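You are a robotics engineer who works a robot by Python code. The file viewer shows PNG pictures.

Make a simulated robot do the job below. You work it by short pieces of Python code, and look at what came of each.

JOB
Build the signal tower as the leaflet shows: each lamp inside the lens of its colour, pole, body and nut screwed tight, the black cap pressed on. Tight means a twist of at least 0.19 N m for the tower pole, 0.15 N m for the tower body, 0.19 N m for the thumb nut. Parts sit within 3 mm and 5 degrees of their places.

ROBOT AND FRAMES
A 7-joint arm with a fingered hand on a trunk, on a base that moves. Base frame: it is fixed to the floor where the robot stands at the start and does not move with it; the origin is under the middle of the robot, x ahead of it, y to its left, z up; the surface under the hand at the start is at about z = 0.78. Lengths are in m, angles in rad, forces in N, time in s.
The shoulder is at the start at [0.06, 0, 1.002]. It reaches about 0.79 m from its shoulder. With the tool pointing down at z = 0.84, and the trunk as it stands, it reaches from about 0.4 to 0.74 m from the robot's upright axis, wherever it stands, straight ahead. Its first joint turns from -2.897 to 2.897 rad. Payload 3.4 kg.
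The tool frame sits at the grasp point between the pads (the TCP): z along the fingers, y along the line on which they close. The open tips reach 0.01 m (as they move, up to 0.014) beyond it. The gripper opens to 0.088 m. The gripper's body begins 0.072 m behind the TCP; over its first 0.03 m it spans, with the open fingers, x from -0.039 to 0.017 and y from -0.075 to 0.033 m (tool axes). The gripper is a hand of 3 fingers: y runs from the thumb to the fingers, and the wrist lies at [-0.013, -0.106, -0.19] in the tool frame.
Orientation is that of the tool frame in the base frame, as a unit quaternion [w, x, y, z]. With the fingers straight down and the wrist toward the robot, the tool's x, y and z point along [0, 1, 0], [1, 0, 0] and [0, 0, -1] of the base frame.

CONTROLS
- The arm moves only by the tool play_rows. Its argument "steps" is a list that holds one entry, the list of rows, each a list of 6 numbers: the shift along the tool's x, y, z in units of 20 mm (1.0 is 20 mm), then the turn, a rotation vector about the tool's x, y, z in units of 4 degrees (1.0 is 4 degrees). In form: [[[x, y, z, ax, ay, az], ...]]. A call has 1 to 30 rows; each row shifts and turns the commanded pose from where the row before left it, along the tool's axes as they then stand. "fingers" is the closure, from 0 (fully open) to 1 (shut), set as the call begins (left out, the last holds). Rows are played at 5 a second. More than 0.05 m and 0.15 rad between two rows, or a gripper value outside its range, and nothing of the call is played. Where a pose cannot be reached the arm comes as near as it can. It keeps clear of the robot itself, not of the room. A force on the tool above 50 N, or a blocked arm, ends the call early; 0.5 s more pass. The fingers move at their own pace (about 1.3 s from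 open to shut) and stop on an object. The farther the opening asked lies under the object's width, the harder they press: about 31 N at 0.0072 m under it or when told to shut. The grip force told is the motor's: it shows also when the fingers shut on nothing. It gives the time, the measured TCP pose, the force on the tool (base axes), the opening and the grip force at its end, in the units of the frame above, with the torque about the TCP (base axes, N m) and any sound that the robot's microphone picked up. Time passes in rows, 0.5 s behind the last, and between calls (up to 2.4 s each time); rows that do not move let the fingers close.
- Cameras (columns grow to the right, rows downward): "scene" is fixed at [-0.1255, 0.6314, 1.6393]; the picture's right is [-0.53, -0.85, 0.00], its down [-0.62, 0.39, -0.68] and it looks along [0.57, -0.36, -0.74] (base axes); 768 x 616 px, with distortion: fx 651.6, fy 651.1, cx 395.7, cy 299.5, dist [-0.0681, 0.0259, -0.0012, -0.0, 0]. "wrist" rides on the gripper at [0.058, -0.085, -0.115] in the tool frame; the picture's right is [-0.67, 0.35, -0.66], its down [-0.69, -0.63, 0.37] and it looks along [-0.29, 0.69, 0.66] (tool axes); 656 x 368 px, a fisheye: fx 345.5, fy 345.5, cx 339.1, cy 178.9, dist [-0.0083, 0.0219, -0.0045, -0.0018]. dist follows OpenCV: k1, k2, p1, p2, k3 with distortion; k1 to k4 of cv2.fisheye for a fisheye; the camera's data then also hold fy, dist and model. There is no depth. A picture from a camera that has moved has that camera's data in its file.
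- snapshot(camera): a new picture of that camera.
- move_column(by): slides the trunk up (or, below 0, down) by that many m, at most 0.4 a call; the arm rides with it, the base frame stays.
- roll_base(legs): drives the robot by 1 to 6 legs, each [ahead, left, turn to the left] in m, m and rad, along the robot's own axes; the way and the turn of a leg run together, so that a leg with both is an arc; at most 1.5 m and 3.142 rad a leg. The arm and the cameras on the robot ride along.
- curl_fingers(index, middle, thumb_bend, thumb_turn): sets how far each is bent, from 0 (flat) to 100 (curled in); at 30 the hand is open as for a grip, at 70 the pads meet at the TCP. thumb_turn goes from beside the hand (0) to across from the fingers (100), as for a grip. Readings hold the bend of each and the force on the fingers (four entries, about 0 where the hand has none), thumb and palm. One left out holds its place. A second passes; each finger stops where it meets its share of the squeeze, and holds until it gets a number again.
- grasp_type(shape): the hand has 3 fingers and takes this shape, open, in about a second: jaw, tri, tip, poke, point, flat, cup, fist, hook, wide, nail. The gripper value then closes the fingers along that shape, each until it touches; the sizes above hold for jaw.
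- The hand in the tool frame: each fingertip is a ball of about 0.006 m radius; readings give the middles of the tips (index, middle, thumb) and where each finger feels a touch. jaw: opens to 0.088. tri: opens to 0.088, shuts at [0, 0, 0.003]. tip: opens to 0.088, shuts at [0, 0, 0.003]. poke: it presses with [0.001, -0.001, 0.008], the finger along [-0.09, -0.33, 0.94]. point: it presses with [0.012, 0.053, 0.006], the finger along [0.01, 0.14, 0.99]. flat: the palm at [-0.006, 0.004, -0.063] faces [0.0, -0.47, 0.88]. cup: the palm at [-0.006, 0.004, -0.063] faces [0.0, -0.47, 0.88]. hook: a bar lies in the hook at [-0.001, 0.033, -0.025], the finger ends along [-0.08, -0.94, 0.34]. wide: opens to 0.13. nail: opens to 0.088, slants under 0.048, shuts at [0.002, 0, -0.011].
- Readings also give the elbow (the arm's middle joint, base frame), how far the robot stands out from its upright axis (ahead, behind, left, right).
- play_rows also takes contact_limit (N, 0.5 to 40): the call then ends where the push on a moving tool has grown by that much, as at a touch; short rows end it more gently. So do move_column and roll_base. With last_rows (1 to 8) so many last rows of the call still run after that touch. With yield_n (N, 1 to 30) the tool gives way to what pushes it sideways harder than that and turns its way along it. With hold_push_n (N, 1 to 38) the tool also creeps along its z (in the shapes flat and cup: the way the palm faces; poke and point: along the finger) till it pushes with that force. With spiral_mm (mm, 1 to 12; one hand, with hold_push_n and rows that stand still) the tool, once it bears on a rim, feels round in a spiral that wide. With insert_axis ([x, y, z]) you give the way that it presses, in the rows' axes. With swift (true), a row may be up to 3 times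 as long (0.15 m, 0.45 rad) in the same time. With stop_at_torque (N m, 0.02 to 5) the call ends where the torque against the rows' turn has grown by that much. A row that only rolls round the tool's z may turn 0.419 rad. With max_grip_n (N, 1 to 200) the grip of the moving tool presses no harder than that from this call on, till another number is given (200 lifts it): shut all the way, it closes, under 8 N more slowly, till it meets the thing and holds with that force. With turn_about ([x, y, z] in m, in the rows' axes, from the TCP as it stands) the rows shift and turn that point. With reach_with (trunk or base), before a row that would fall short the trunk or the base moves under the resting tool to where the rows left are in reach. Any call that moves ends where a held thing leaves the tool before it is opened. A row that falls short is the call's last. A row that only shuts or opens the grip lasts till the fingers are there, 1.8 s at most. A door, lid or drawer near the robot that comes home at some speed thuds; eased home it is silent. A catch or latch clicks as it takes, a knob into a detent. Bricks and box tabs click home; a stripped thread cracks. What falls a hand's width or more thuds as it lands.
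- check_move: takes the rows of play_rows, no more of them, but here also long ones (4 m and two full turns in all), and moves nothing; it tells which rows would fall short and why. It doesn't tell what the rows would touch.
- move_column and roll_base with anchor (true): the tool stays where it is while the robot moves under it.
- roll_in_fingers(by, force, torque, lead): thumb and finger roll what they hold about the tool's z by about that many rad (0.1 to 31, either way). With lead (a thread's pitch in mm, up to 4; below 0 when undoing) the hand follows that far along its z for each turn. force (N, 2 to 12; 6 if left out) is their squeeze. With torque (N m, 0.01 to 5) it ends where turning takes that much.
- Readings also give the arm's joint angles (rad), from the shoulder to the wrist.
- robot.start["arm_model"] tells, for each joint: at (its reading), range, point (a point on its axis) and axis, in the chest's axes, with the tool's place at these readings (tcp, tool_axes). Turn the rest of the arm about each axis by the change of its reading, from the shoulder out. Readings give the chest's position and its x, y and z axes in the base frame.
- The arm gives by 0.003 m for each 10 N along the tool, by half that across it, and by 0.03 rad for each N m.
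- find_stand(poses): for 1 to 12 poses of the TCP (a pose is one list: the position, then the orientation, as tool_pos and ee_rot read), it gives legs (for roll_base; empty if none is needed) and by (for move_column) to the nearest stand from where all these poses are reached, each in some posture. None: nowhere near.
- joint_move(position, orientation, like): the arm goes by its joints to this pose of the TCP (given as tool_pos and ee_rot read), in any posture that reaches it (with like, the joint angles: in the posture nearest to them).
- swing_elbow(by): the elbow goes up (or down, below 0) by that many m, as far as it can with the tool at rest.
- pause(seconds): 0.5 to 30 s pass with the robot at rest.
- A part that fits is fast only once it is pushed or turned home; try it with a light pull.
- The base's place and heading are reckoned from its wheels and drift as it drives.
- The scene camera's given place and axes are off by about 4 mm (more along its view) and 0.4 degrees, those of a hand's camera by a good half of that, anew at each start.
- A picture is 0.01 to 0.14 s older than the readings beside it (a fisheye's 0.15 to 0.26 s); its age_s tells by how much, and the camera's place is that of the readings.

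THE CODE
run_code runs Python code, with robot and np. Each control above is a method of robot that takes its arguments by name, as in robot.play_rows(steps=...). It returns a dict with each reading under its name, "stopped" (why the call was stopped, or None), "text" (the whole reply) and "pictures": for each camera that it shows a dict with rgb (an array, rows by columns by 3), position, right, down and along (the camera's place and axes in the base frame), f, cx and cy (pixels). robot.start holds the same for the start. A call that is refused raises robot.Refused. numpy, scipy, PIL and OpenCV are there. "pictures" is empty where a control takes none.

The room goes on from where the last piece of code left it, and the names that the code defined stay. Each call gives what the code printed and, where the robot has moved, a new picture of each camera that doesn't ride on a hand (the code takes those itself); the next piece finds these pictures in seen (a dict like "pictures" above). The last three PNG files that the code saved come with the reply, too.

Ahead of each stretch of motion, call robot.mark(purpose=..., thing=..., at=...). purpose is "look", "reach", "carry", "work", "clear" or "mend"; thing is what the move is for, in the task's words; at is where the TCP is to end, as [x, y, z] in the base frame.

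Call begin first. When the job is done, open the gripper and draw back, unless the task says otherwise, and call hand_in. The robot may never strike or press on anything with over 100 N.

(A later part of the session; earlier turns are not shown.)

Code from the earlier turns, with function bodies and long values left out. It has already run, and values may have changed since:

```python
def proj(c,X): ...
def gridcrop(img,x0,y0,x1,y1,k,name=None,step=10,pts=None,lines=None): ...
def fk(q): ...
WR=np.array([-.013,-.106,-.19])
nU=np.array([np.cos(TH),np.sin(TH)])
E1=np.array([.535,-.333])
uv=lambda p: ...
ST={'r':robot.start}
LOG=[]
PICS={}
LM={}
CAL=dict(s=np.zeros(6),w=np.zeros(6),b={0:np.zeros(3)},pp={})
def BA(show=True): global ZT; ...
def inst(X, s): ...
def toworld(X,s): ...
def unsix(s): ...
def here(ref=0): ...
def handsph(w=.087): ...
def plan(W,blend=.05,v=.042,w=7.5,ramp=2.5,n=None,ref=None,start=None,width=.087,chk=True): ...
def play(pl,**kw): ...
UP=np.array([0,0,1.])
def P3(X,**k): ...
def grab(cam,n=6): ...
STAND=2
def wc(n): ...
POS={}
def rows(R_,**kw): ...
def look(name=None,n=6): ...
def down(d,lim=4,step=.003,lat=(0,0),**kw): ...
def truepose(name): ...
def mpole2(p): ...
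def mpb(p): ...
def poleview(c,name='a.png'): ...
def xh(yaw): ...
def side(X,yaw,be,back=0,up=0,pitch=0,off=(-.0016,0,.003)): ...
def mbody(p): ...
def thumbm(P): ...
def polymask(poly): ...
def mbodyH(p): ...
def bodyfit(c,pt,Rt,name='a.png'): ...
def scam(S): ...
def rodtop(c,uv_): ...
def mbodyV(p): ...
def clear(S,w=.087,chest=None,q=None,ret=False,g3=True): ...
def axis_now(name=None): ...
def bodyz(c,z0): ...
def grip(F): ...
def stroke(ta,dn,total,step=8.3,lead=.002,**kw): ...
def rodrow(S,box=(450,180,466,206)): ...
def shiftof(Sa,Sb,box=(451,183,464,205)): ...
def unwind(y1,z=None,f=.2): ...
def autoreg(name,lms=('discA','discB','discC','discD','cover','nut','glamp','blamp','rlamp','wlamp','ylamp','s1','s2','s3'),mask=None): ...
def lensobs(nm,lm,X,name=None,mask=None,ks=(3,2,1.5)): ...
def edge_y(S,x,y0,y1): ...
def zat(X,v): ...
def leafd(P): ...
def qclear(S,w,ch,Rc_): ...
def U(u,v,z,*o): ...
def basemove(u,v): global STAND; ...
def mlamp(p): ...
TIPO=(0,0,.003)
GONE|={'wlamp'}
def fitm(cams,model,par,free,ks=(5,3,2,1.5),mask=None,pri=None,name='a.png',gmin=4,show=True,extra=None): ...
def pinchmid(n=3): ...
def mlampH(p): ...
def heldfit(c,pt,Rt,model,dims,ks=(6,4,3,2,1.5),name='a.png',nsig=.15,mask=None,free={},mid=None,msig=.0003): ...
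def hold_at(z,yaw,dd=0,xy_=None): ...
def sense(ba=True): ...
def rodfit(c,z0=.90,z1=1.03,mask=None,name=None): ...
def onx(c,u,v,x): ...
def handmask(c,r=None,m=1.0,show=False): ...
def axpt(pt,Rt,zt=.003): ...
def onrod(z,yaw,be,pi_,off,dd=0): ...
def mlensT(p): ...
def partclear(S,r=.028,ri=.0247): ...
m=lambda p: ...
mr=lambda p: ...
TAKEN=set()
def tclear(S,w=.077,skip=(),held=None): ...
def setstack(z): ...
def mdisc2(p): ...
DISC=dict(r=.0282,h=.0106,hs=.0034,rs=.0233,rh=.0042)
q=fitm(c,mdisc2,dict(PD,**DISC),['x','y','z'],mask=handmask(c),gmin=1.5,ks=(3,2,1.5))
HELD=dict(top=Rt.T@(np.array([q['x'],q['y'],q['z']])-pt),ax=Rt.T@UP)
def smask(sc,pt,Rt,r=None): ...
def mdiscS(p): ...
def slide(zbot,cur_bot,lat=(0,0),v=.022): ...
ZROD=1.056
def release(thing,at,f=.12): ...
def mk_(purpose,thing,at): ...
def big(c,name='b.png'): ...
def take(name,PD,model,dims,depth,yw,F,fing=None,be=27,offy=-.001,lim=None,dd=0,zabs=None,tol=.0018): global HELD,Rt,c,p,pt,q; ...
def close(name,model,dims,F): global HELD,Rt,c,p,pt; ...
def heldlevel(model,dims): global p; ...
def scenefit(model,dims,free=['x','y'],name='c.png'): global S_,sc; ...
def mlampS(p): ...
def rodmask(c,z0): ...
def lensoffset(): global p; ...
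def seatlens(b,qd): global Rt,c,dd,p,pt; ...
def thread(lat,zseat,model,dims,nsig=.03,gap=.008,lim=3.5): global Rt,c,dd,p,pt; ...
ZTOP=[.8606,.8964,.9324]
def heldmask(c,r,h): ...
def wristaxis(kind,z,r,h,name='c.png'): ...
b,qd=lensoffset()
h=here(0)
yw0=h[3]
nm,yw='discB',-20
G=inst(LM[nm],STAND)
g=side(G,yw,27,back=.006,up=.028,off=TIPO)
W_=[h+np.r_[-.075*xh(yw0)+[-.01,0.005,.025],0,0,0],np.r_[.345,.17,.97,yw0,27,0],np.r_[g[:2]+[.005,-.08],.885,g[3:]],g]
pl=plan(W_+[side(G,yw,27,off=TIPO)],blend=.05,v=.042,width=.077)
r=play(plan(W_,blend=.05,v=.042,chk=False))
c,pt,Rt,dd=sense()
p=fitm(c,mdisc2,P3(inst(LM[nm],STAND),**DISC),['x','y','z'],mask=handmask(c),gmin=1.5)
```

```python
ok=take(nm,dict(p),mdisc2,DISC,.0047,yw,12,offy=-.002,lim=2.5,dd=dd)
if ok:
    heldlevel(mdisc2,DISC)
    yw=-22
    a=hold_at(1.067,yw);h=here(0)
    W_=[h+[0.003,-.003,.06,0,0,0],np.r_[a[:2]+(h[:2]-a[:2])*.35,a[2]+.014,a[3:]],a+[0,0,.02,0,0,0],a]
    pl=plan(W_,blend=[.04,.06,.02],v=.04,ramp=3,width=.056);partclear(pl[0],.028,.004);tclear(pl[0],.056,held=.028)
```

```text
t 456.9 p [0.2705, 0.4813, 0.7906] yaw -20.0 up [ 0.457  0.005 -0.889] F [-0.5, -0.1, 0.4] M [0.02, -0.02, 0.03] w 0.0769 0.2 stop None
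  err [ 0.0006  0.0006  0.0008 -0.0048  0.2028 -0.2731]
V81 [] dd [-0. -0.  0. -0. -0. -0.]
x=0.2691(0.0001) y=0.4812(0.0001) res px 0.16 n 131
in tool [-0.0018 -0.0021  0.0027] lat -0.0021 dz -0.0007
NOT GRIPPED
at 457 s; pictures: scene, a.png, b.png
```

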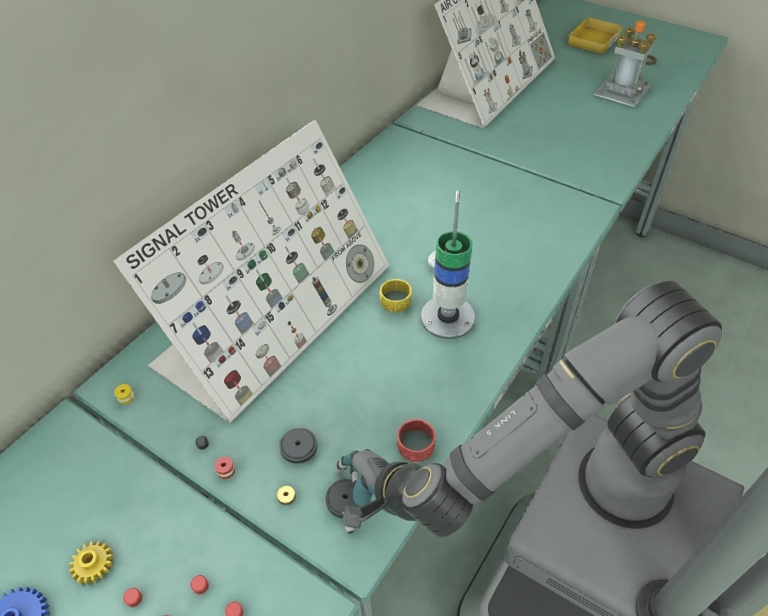

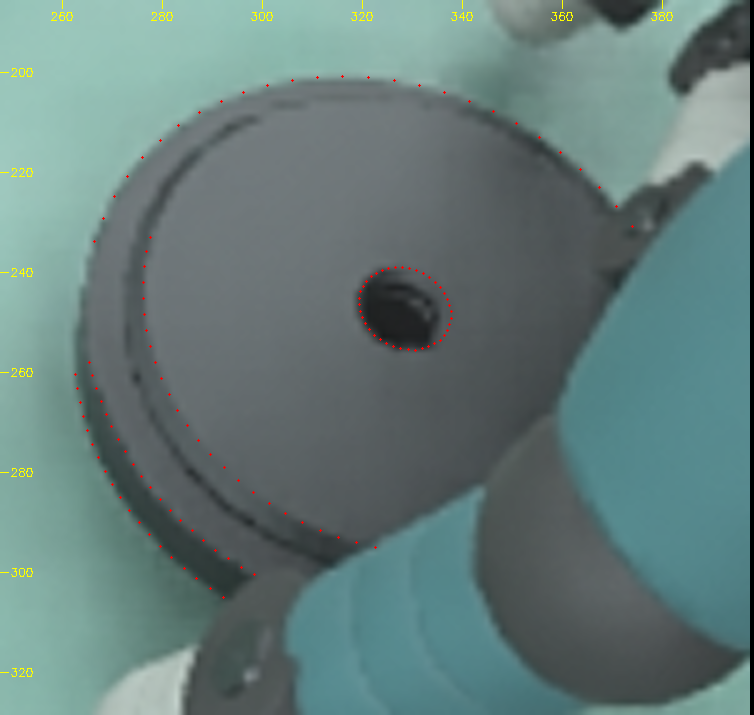

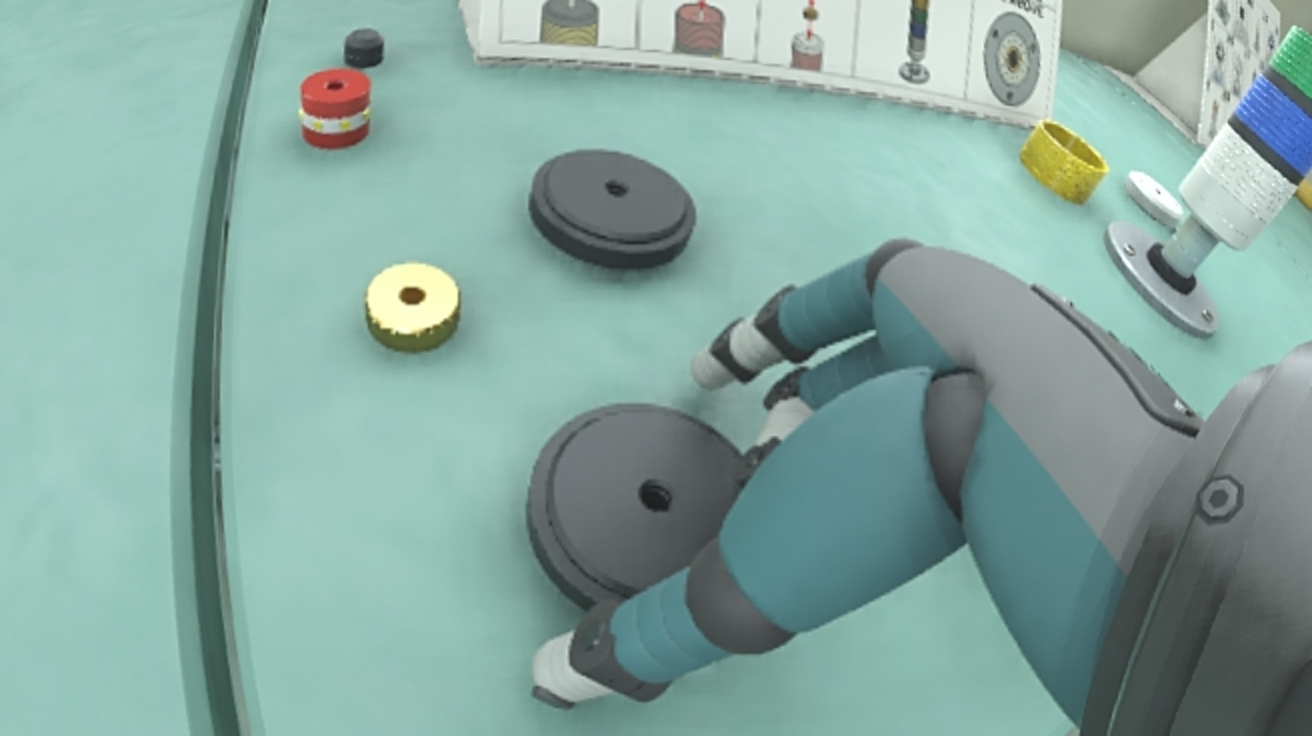

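```python
def close(name,model,dims,F,shift=None):
    global HELD,c,pt,Rt,p
    s=np.zeros(3) if shift is None else Rt.T@np.array(shift)
    r=rows([np.r_[s/.02,0,0,0],[0]*6],fingers=1,max_grip_n=F);k=0
    while r['grip_force']<.7*min(F,30) and k<3:r=rows([[0]*6]);k+=1
    print('  ',r['fingertips'],r['finger forces'],r.get('touch'))
    HELD=dict(top=Rt.T@(np.array([q['x'],q['y'],q['z']])-pt)-s,ax=Rt.T@UP)
    GONE.add(name);TAKEN.add(name)
    c,pt,Rt,d2=sense()
    p=heldfit(c,pt,Rt,model,dict(dims));big(c)
def take(name,PD,model,dims,depth,yw,F,fing=None,be=27,offy=-.001,lim=None,dd=0,tol=.0035):
    global HELD,c,pt,Rt,p,q
    G=np.array([PD['x'],PD['y'],PD['z']-depth])
    g=side(G,yw,be,off=(0,offy,.003))+dd
    kw={} if fing is None else dict(fingers=fing)
    if lim:kw['contact_limit']=lim
    r=play(plan([g+[0,0,.012,0,0,0],g],blend=.01,v=.008 if lim else .012,chk=False),**kw)
    c,pt,Rt,d2=sense()
    q=fitm(c,model,dict(PD,**dims),['x','y'],mask=handmask(c),gmin=1.5,name='a.png')
    o=Rt.T@(np.array([q['x'],q['y'],q['z']-depth])-pt);e=Rt@(o-[.0003,0,.003]);la=xh(yw)@e;print('in tool',o,'lat %.4f dz %.4f'%(la,e[2]))
    if abs(la)<tol and abs(o[1])<.005 and abs(e[2])<.003:
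        close(name,model,dims,F,shift=xh(yw)*la if abs(la)>.0012 else None);return True
    print('NOT GRIPPED');big(c)
close(nm,mdisc2,DISC,12,shift=xh(yw)*-.002+[0,0,-.0005])
heldlevel(mdisc2,DISC)
yw=-22
a=hold_at(1.067,yw);h=here(0)
W_=[h+[0.003,-.003,.06,0,0,0],np.r_[a[:2]+(h[:2]-a[:2])*.35,a[2]+.014,a[3:]],a+[0,0,.02,0,0,0],a]
pl=plan(W_,blend=[.04,.06,.02],v=.04,ramp=3,width=.056);partclear(pl[0],.028,.004);tclear(pl[0],.056,held=.028)
```

```text
t 457.8 p [0.2692, 0.4783, 0.7906] yaw -20.0 up [ 0.46   0.004 -0.888] F [-0.3, -0.1, 1.3] M [0.01, 0.03, 0.01] w 0.0574 0.1 stop None
t 458.8 p [0.2693, 0.4783, 0.7906] yaw -20.0 up [ 0.46   0.004 -0.888] F [-0.7, -0.5, 0.6] M [0.03, 0.06, 0.0] w 0.0499 11.8 stop None
   [[0.0018, 0.0278, 0.003], [-0.0076, -0.0032, -0.0451], [0.0007, -0.0347, 0.003]] [11.0, 0.0, 0.0, 0.1, 12.0, 0.0] [[0.0, 0.0252, 0.0028], None, [-0.0004, -0.0309, 0.0033]]
V82 ['discC', 'nut', 'rlamp'] dd [ 0.0002  0.0003  0.0002  0.0208  0.0198 -0.0217]
x=0.2680(0.0002) y=0.4810(0.0001) z=0.7943(0.0003) nx=-0.0054(0.0073) ny=-0.0003(0.0083) res px 0.16 n 126
top [ 0.0033 -0.0031 -0.0024] bot [-0.0016 -0.0031  0.0071] level [27.2  0.1] mid [-0.0002 -0.0028  0.003 ] bottom world [0.268  0.481  0.7837]
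x=0.2679(0.0002) y=0.4810(0.0001) z=0.7944(0.0003) res px 0.17 n 123
{'top': array([ 0.0033, -0.0032, -0.0025]), 'ax': array([ 0.4585,  0.0035, -0.8887]), 'h': 0.0106, 'bot': array([-0.0015, -0.0032,  0.0069])}
clear {'tower': (0.025, 16, 9)} ikerr 0.0000 j6 0.97 q [-0.02 -0.3  -0.23  1.56 -0.11  1.09  0.76]
17 rows; every row is in reach
fingertips at the last pose, as now bent (base frame): [[0.502, 0.151, 1.071], [0.462, 0.136, 1.11], [0.443, 0.175, 1.071]]
part-rod clearance 0.0110 at row 15
parts {'rlens': (0.047, 0, 4), 'discC': (0.047, 0, 6), 'nut': (0.043, 0, 'held')}
at 459 s; pictures: scene, a.png, b.png
```

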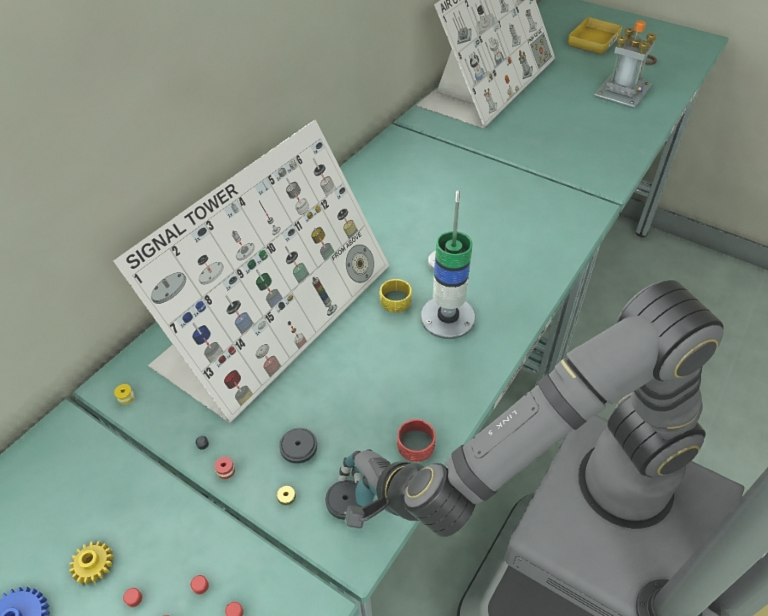

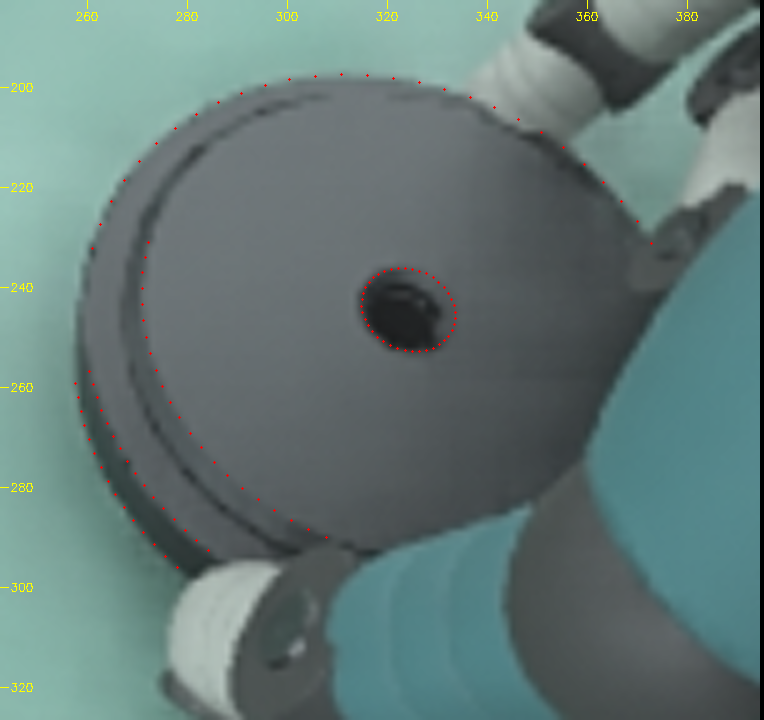

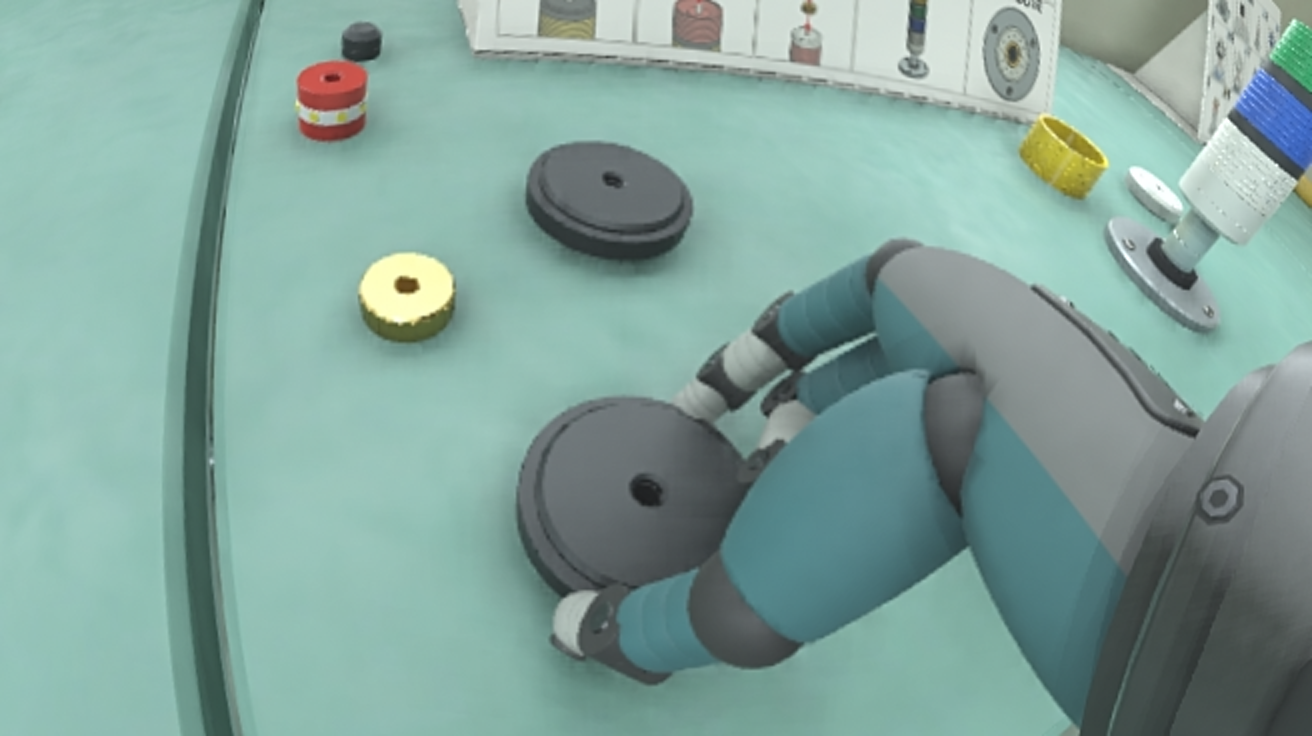

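```python
mk_('carry','black disc',hold_at(.957,yw))
r=play(pl);print(r['joint angles'])
c,pt,Rt,dd=sense()
p=heldfit(c,pt,Rt,mdisc2,dict(DISC),ks=(4,3,2,1.5),nsig=.03)
es,ew=scenefit(mdiscS,DISC,name='b.png');print(es,ew)
e=wristaxis('lens',.9568,.028,.011)
```

```text
t 462.8 p [0.4739, 0.159, 1.0729] yaw -21.8 up [ 0.458  0.    -0.889] F [0.0, 0.4, -0.5] M [0.0, 0.03, 0.02] w 0.0492 11.8 stop None
  err [-0.0015 -0.0008 -0.001   0.197  -0.0595  0.1974]
[-0.822, -0.454, -0.703, 1.553, -0.557, 1.187, 1.042]
V83 ['s1'] dd [-0.0003 -0.0003 -0.0001 -0.0076 -0.0578  0.0326]
x=0.4728(0.0002) y=0.1619(0.0001) z=1.0761(0.0004) nx=0.0017(0.0072) ny=0.0143(0.0081) res px 0.18 n 121
top [ 0.0032 -0.003  -0.0015] bot [-0.0018 -0.003   0.0078] level [28.1  0.2] mid [-0.     -0.0027  0.003 ] bottom world [0.4728 0.1617 1.0655]
x=0.4737(0.0002) y=0.1606(0.0002) res px 0.10 n 118
a=-0.0002(0.0004) b=-0.0005(0.0004) res px 0.10 n 42
offset scene lat -0.0008 along 0.0019 | wrist lat -0.0009 along 0.0003 z 1.0655
[ 0.001  -0.0018] [-0.0003 -0.0009]
x=0.4714(0.0002) y=0.1621(0.0002) res px 0.25 n 40
held - tower (wrist) [ 0.0014 -0.0003]
at 463 s; pictures: scene, a.png, b.png, c.png
```

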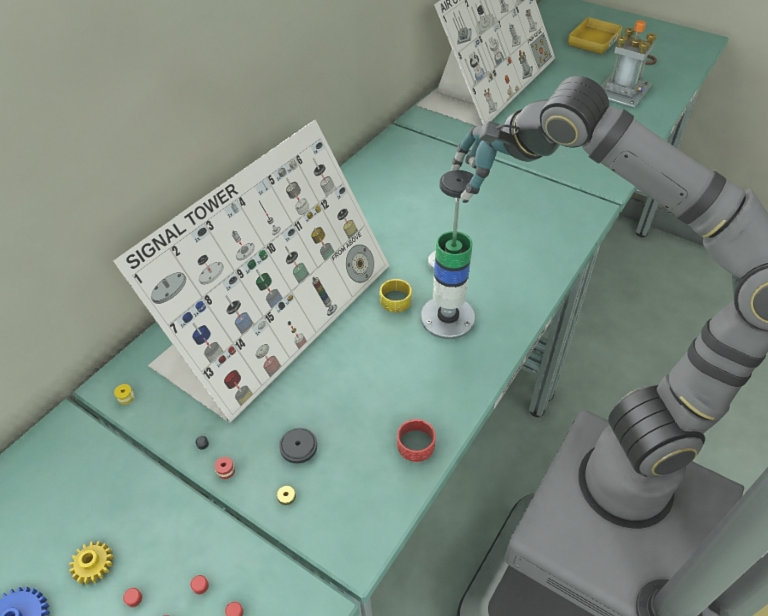

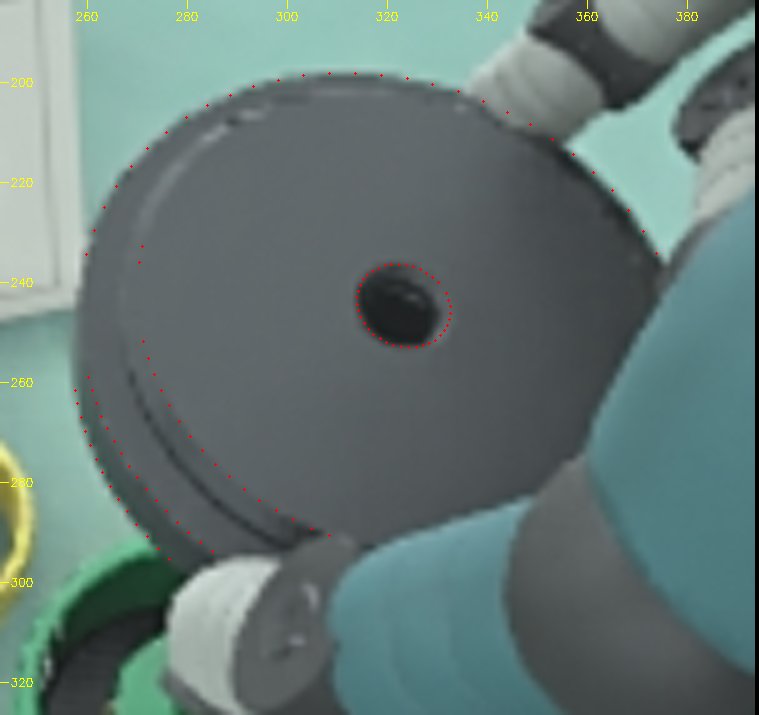

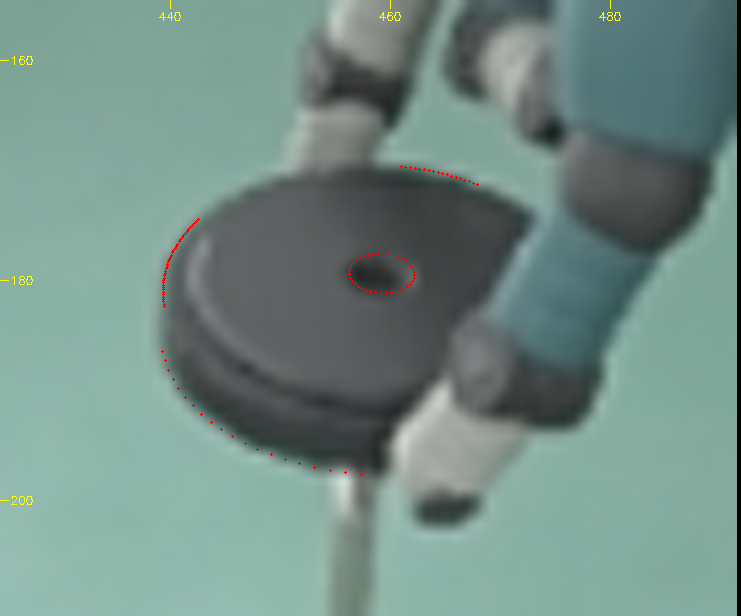

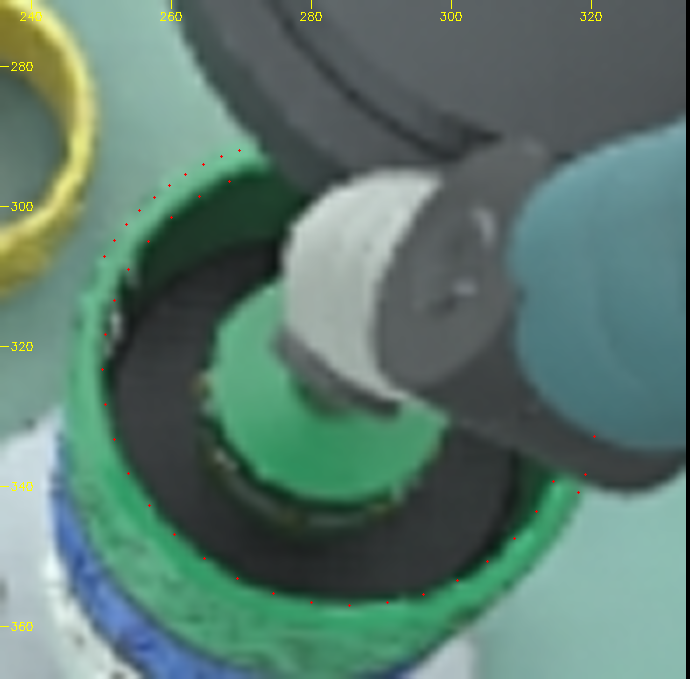

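```python
thread((-.0006,.001),.9575,mdisc2,DISC)
```

```text
t 464.4 p [0.4746, 0.1597, 1.0655] yaw -21.9 up [ 0.457  0.001 -0.89 ] F [0.5, -1.2, -0.2] M [0.0, 0.02, -0.01] w 0.0499 12.3 stop stopped in row 6: the force on the tool changed by as much as was asked; the commanded pose now lies on the row's line, as far along as the tool got
  err [ 0.0008  0.0002  0.0158 -0.0694 -0.0275 -0.0839]
sank 0.007708962970647049
bottom by travel 1.0578 seat 0.9575 [-0.806, -0.464, -0.693, 1.592, -0.564, 1.164, 1.056]
V84 ['s1'] dd [-0.     -0.0001 -0.     -0.0025 -0.014  -0.0006]
x=0.4732(0.0002) y=0.1629(0.0001) z=1.0679(0.0004) nx=0.0083(0.0074) ny=0.0338(0.0079) res px 0.17 n 118
top [ 0.0032 -0.003  -0.0016] bot [-0.002  -0.0029  0.0077] level [29.1  0.2] mid [ 0.0001 -0.0027  0.0031] bottom world [0.4732 0.1625 1.0573]
at 464 s; pictures: scene, a.png, b.png, c.png
```

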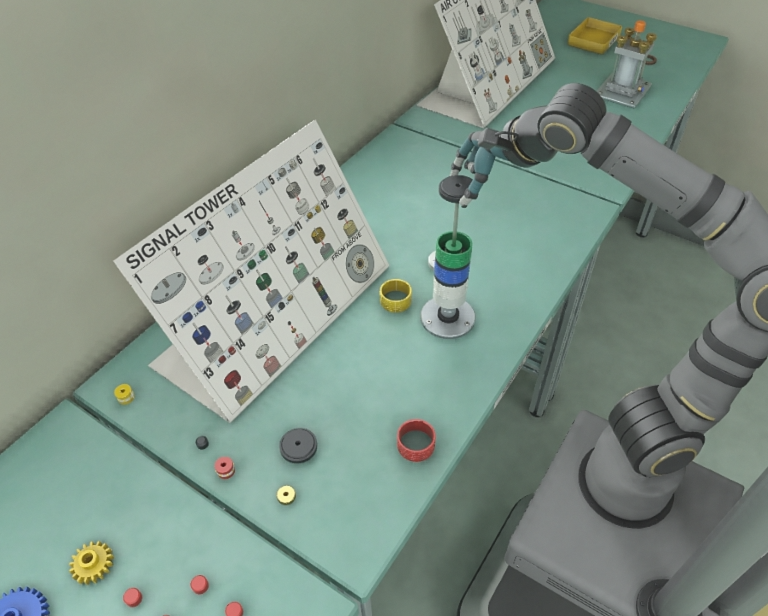

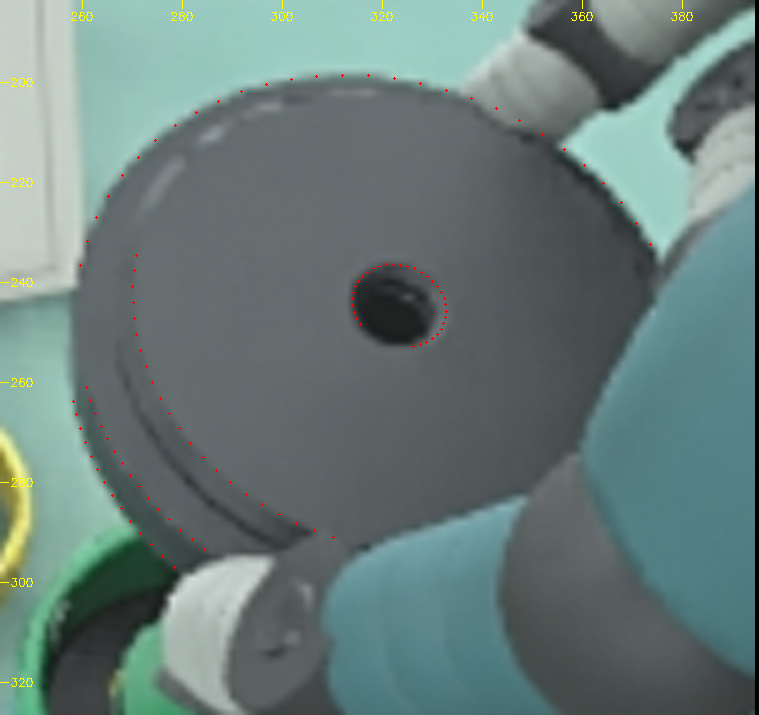

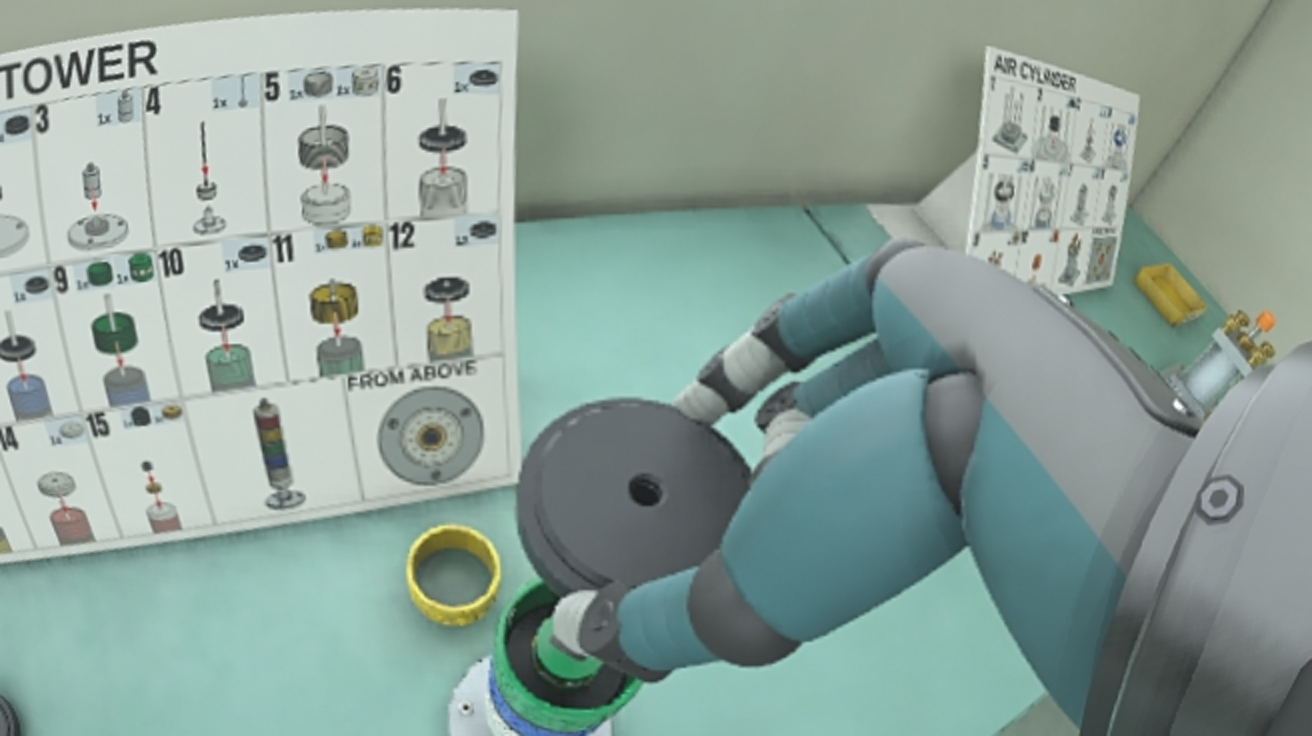

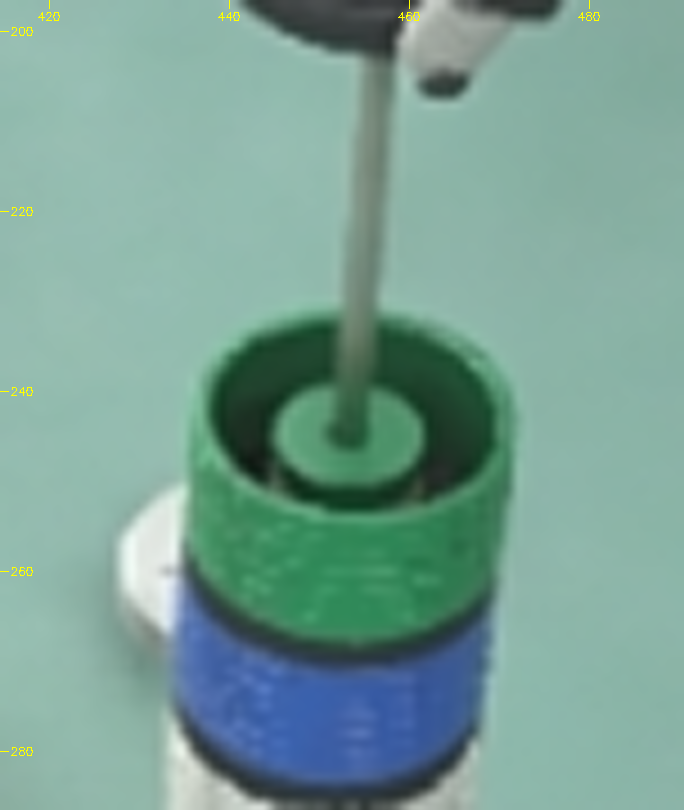

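```python
es,ew=scenefit(mdiscS,DISC,name='b.png');print(es,ew)
print(robot.pause.__doc__ if False else '')
```

```text
x=0.4733(0.0002) y=0.1620(0.0002) res px 0.07 n 119
a=-0.0001(0.0004) b=-0.0004(0.0004) res px 0.09 n 42
offset scene lat -0.0003 along 0.0007 | wrist lat -0.0001 along 0.0002 z 1.0573
[ 0.0004 -0.0007] [ 0.0001 -0.0002]
at 464 s; pictures: b.png
```

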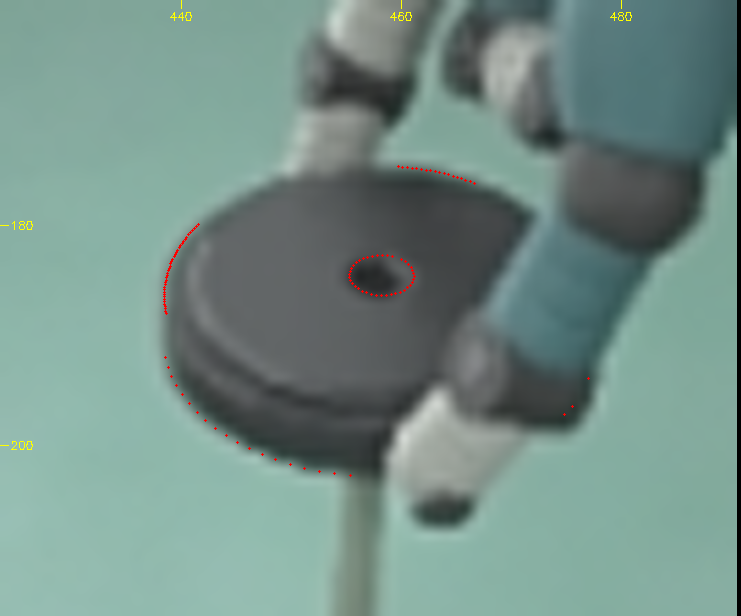

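```python
def thread(lat,zseat,model,dims,nsig=.03,gap=.008,lim=3.5,lim0=4):
    global c,pt,Rt,dd,p
    zb=(pt+Rt@HELD['bot'])[2];z0=here(0)[2]
    r=down(zb-ZROD+.014,lim=lim0,lat=lat);s=z0-here(0)[2];print('sank',s)
    if not r['stopped'] and np.linalg.norm(r['contact_force'])<3.5:
        F=np.array(r['contact_force'][:2]);lt=F*.0003*(np.linalg.norm(F)>1.5)
        if zb-s>zseat+gap+.012:r=slide(zseat+gap,zb-s,lat=tuple(lt))
        if not r['stopped'] and np.linalg.norm(r['contact_force'])<5:
            r=down(zb-(z0-here(0)[2])-zseat+.005,lim=lim)
    print('bottom by travel %.4f seat %.4f'%(zb-(z0-here(0)[2]),zseat),r['joint angles'])
    c,pt,Rt,dd=sense();hm=handmask(c);rm=rodmask(c,min(ZROD,(pt+Rt@HELD['top'])[2]+.006))
    p=heldfit(c,pt,Rt,model,dict(dims),ks=(4,3,2,1.5),nsig=nsig,mask=lambda P:hm(P)|rm(P));big(c)
    S_=grab('scene',6);u_=proj(scam(S_),np.r_[inst(LM['stud'],STAND)[:2],zseat])[0].astype(int);gridcrop(S_['rgb'],u_[0]-38,u_[1]-45,u_[0]+38,u_[1]+45,9,'c.png',step=20)
thread((.0005,-.0007),.9575,mdisc2,DISC,lim0=4.5)
```

```text
t 466.2 p [0.475, 0.159, 1.0517] yaw -21.9 up [ 0.458 -0.    -0.889] F [0.1, 0.0, 0.1] M [-0.01, 0.01, 0.0] w 0.0499 11.5 stop None
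  err [-0.0007  0.      0.0019  0.0072  0.0895  0.0738]
sank 0.013353463945950717
t 468.0 p [0.4753, 0.1596, 0.9733] yaw -21.8 up [ 0.458  0.    -0.889] F [0.8, -0.5, 0.9] M [-0.02, -0.02, -0.01] w 0.0499 12.5 stop None
  err [ 0.0003  0.0006  0.      0.0922 -0.0151 -0.0224]
t 469.7 p [0.4753, 0.1603, 0.9655] yaw -21.8 up [ 0.458  0.    -0.889] F [-0.3, -0.4, 2.3] M [-0.01, -0.02, -0.01] w 0.0499 12.0 stop stopped in row 6: the force on the tool changed by as much as was asked; the commanded pose now lies on the row's line, as far along as the tool got
  err [0.     0.0007 0.0052 0.     0.     0.    ]
bottom by travel 0.9577 seat 0.9575 [-0.691, -0.555, -0.677, 1.993, -0.661, 0.876, 1.178]
V85 ['s1'] dd [-0.0002  0.0001 -0.0001  0.0021 -0.0049  0.0276]
x=0.4739(0.0002) y=0.1627(0.0001) z=0.9683(0.0004) nx=-0.0042(0.0072) ny=0.0059(0.0078) res px 0.15 n 107
top [ 0.0036 -0.003  -0.0019] bot [-0.0013 -0.003   0.0075] level [27.4  0.3] mid [ 0.0007 -0.0028  0.0032] bottom world [0.4739 0.1626 0.9577]
at 470 s; pictures: scene, a.png, b.png, c.png
```

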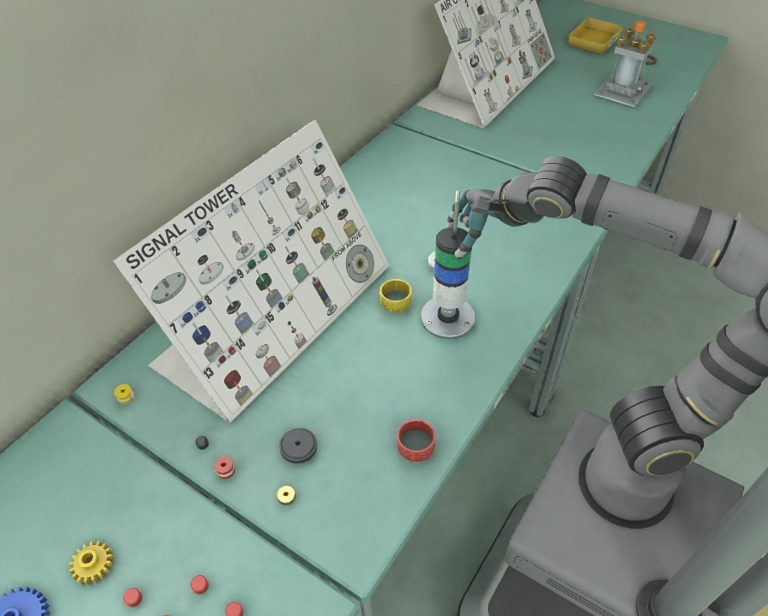

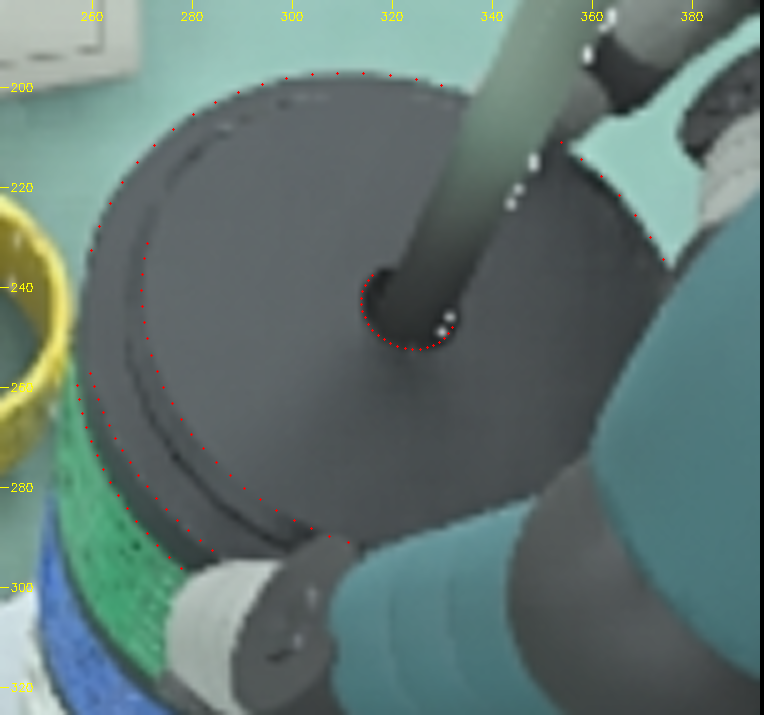

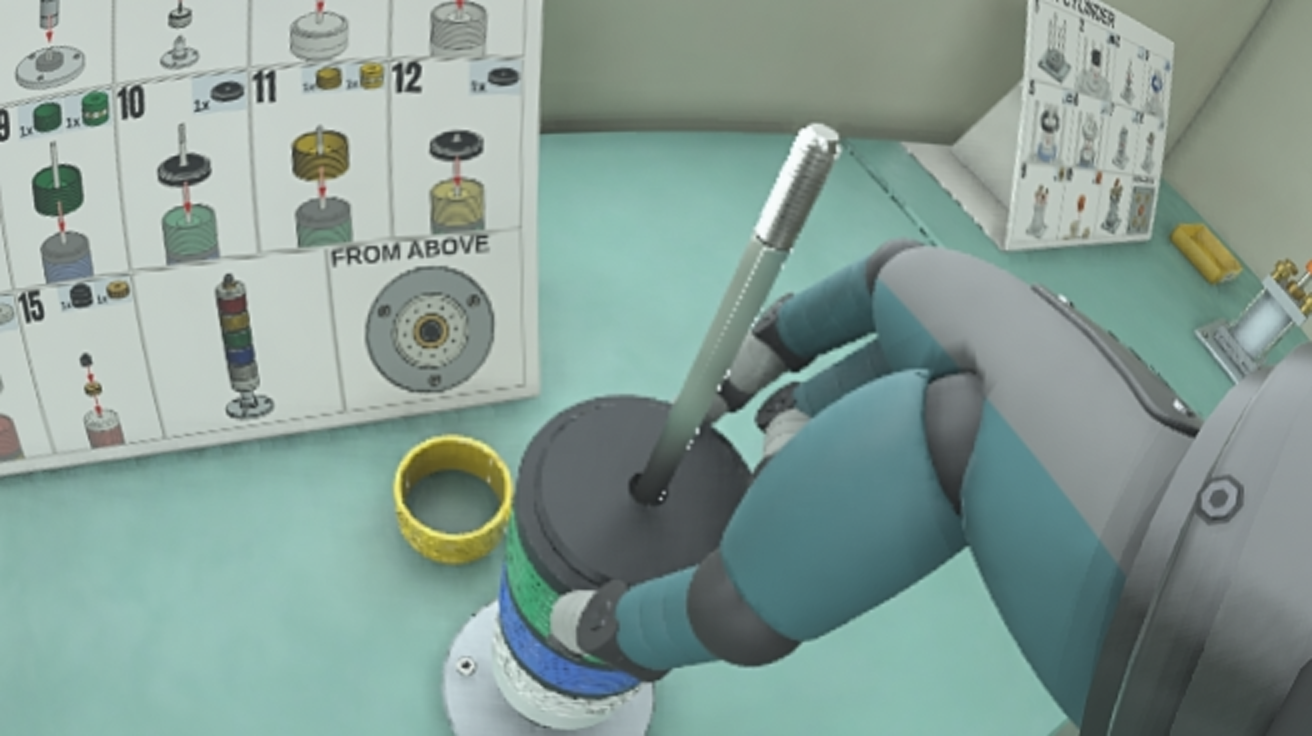

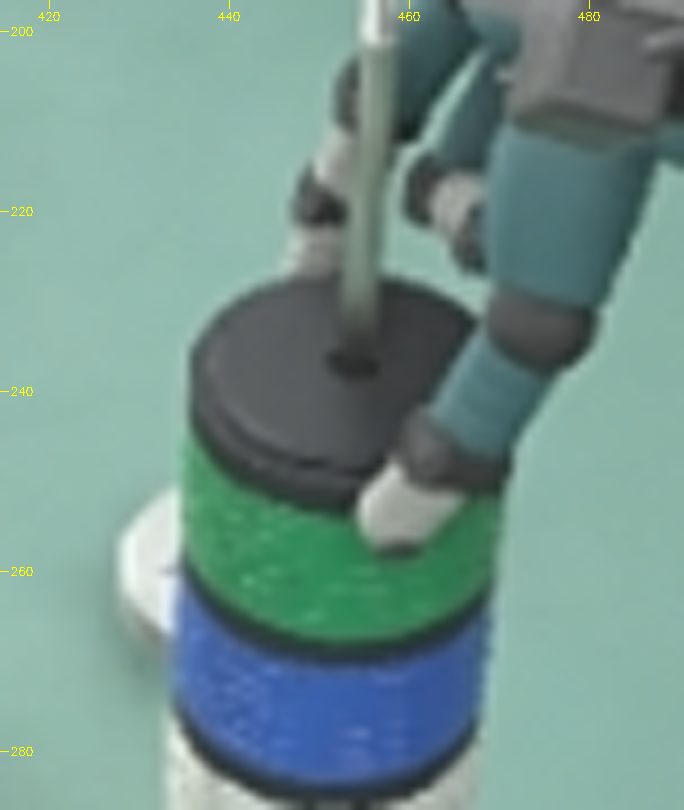

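```python
ZTOP=[.8606,.8964,.9324,.9684];setstack(.9684)
r=ST['r'];print(r['chest position'],r['robot x, y, heading'],{k:v for k,v in r.items() if 'stand' in k or 'out' in k},uv(toworld(np.array([np.r_[r['robot x, y, heading'][:2],0]]),STAND)[0]))
ch=np.array(r['chest position']);Rc=np.array(r['chest axes']).T
_,_,ps,_=fk(np.array(r['joint angles']));sh=ps[1]@Rc.T+ch;print('shoulder',sh)
dv=U(0,1,0)-U(0,0,0);G=inst(LM['ylamp'],STAND)-[0,0,.0065]
def hclear(s,w):
    pp,R=unsix(s);H=handsph(w);P=toworld(np.array([pp+R@np.array(a) for a,_ in H]),STAND);rad=np.array([b for _,b in H]);d=leafd(P)-rad;return d.min(),int(d.argmin()),(.58-(P[:,:2]-E1)@nU-rad).min()
for be in (35,42,48):
  for yw in (-35,-42,-50,-57):
    s=side(G,yw,be,off=TIPO);pp,R=unsix(s);Wp=pp+R@WR
    print(be,yw,'reach',[round(float(np.linalg.norm(Wp-sh-dv*(v-.55))),3) for v in(.78,.82,.86,.9)],'leaf %.3f %d wall %.3f'%hclear(s,.05))
```

```text
[0.0416, 0.0517, 0.8512] [0.0459, 0.0507, 0.439] {"joints allow a turn about the tool's z of": [1.92, -3.142], 'stands out': [0.469, 0.265, 0.268, 0.274]} [-0.2818  0.5497]
shoulder [0.0967 0.0769 0.8516]
35 -35 reach [0.59, 0.581, 0.575, 0.572] leaf 0.022 2 wall 0.060
35 -42 reach [0.6, 0.59, 0.583, 0.578] leaf 0.034 2 wall 0.064
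35 -50 reach [0.614, 0.603, 0.594, 0.588] leaf 0.047 2 wall 0.068
35 -57 reach [0.628, 0.616, 0.607, 0.6] leaf 0.057 3 wall 0.072
42 -35 reach [0.571, 0.563, 0.557, 0.555] leaf 0.016 2 wall 0.061
42 -42 reach [0.58, 0.571, 0.564, 0.56] leaf 0.029 2 wall 0.064
42 -50 reach [0.594, 0.583, 0.575, 0.569] leaf 0.043 2 wall 0.069
42 -57 reach [0.609, 0.597, 0.587, 0.581] leaf 0.054 3 wall 0.073
48 -35 reach [0.556, 0.548, 0.543, 0.541] leaf 0.012 2 wall 0.061
48 -42 reach [0.565, 0.556, 0.549, 0.545] leaf 0.025 2 wall 0.065
48 -50 reach [0.579, 0.568, 0.56, 0.554] leaf 0.041 2 wall 0.070
48 -57 reach [0.594, 0.582, 0.572, 0.565] leaf 0.053 3 wall 0.074
at 470 s; pictures: none, as the robot has not moved
```

```python
seenb=[]
for l in LOG:
    b_=l.get('robot x, y, heading')
    if b_ and (not seenb or np.abs(np.array(b_)-seenb[-1]).max()>.01):seenb.append(np.array(b_));print(l['time_s'],b_,np.round(uv(np.r_[b_[:2],0]),3),l.get('stands out'))
print(robot.start.get('stands out'))
h=here(0);yw0=h[3]
mid=U(.17,.61,.93,-45,40,0)
W_=[h+np.r_[-.065*xh(yw0)+[-.01,0,.022],-4,0,0],np.r_[.365,.13,.985,-42,29,0],np.r_[.37,.26,.955,-45,36,0],mid]
pl=plan(W_,blend=.05,v=.04,width=.077);tclear(pl[0]);clear(pl[0][2:],.077);print(mid)
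```

```text
1.0 [0.0015, 0.0007, -0.004] [-0.342  0.528] [0.5, 0.245, 0.263, 0.236]
3.9 [0.2323, -0.0984, 0.442] [-0.175  0.341] [0.5, 0.276, 0.269, 0.279]
16.9 [0.0241, 0.1131, 0.43] [-0.275  0.62 ] [0.481, 0.264, 0.274, 0.272]
303.4 [-0.0647, 0.2775, 0.436] [-0.286  0.807] [0.584, 0.264, 0.276, 0.277]
314.8 [0.046, 0.0505, 0.439] [-0.281  0.554] [0.477, 0.265, 0.268, 0.273]
[0.5, 0.245, 0.263, 0.236]
clear {'tower': (0.025, 0, 4), 'stack': (0.01, 0, 9)} ikerr 0.0000 j6 0.86 q [-0.24 -0.33  0.17  2.14 -0.86  0.9   2.29]
11 rows; every row is in reach
fingertips at the last pose, as now bent (base frame): [[0.452, 0.277, 0.927], [0.403, 0.273, 0.961], [0.408, 0.323, 0.927]]
parts {}
clear {'tower': (0.062, 0, 6), 'stack': (0.038, 4, 6)} ikerr 0.0000 j6 0.91 q [-0.32 -0.32  0.1   2.14 -0.89  0.91  2.31]
[  0.4303   0.2956   0.93   -45.      40.       0.    ]
at 470 s; pictures: scene
```

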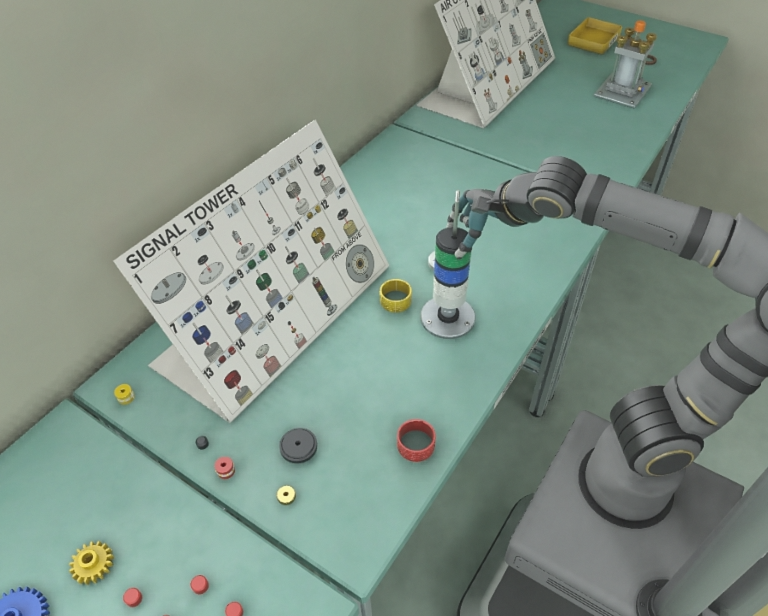

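```python
release('black disc',W_[0])
mk_('reach','yellow lamp',side(G,-48,45,off=TIPO))
r=play(plan(W_,blend=.05,v=.04,chk=False));print(r['joint angles'])
basemove(-.285,.85);print(ST['r']['text'][-300:])
nm='V%d'%len(PICS);W,c=look(nm);ST['tol']=8;print(autoreg(nm));ST['tol']=3;BA(False);print(autoreg(nm));BA(False)
print(STAND,CAL['b'][STAND],CAL['b'][STAND-1]);c=wc(nm)
pts=[proj(c,inst(LM[k],STAND))[0] for k in('nut','rlamp','discC','ylamp','lf1')]+[proj(c,inst(POS['cap'],STAND))[0]]
gridcrop(c['rgb'],0,0,656,368,2,'b.png',step=0,pts=pts);
```

```text
t 471.0 p [0.4753, 0.16, 0.9645] yaw -21.9 up [ 0.458 -0.    -0.889] F [-0.2, -0.3, -0.3] M [-0.01, 0.01, -0.01] w 0.079 0.1 stop None
t 474.4 p [0.4301, 0.2956, 0.9294] yaw -45.4 up [ 0.641  0.001 -0.767] F [0.1, 1.0, -0.5] M [-0.01, 0.04, -0.05] w 0.0788 0.0 stop None
  err [-0.0002 -0.     -0.0006 -0.4031 -0.1034 -0.0666]
[-0.757, -0.328, -0.258, 2.135, -1.028, 1.019, 2.398]
t 476.6 p [0.3041, 0.5647, 0.9303] yaw -45.8 up [ 0.644  0.002 -0.765] F [0.8, -0.4, -0.6] M [0.01, -0.02, -0.03] w 0.0788 0.2 stop None
base [-0.084, 0.3197, 0.428] [-0.0834  0.3217  0.4347]
402]
elbow: [-0.0416, 0.2978, 1.1138]
trunk travel left (down, up): [-0.325, 0.265]
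robot x, y, heading: [-0.084, 0.3197, 0.428]
stands out: [0.48, 0.267, 0.278, 0.275]
chest position: [-0.085, 0.3216, 0.8519]
chest axes: [[0.9082, 0.4185, 0.0006], [-0.4185, 0.9082, -0.0007], [-0.0009, 0.0004, 1.0]]
['rlamp', 'ylamp', 's2']
['rlamp', 'ylamp', 's2']
5 [ 0.003  -0.0066  0.0067] [ 0.0012 -0.0038  0.0016]
at 477 s; pictures: scene, b.png
```

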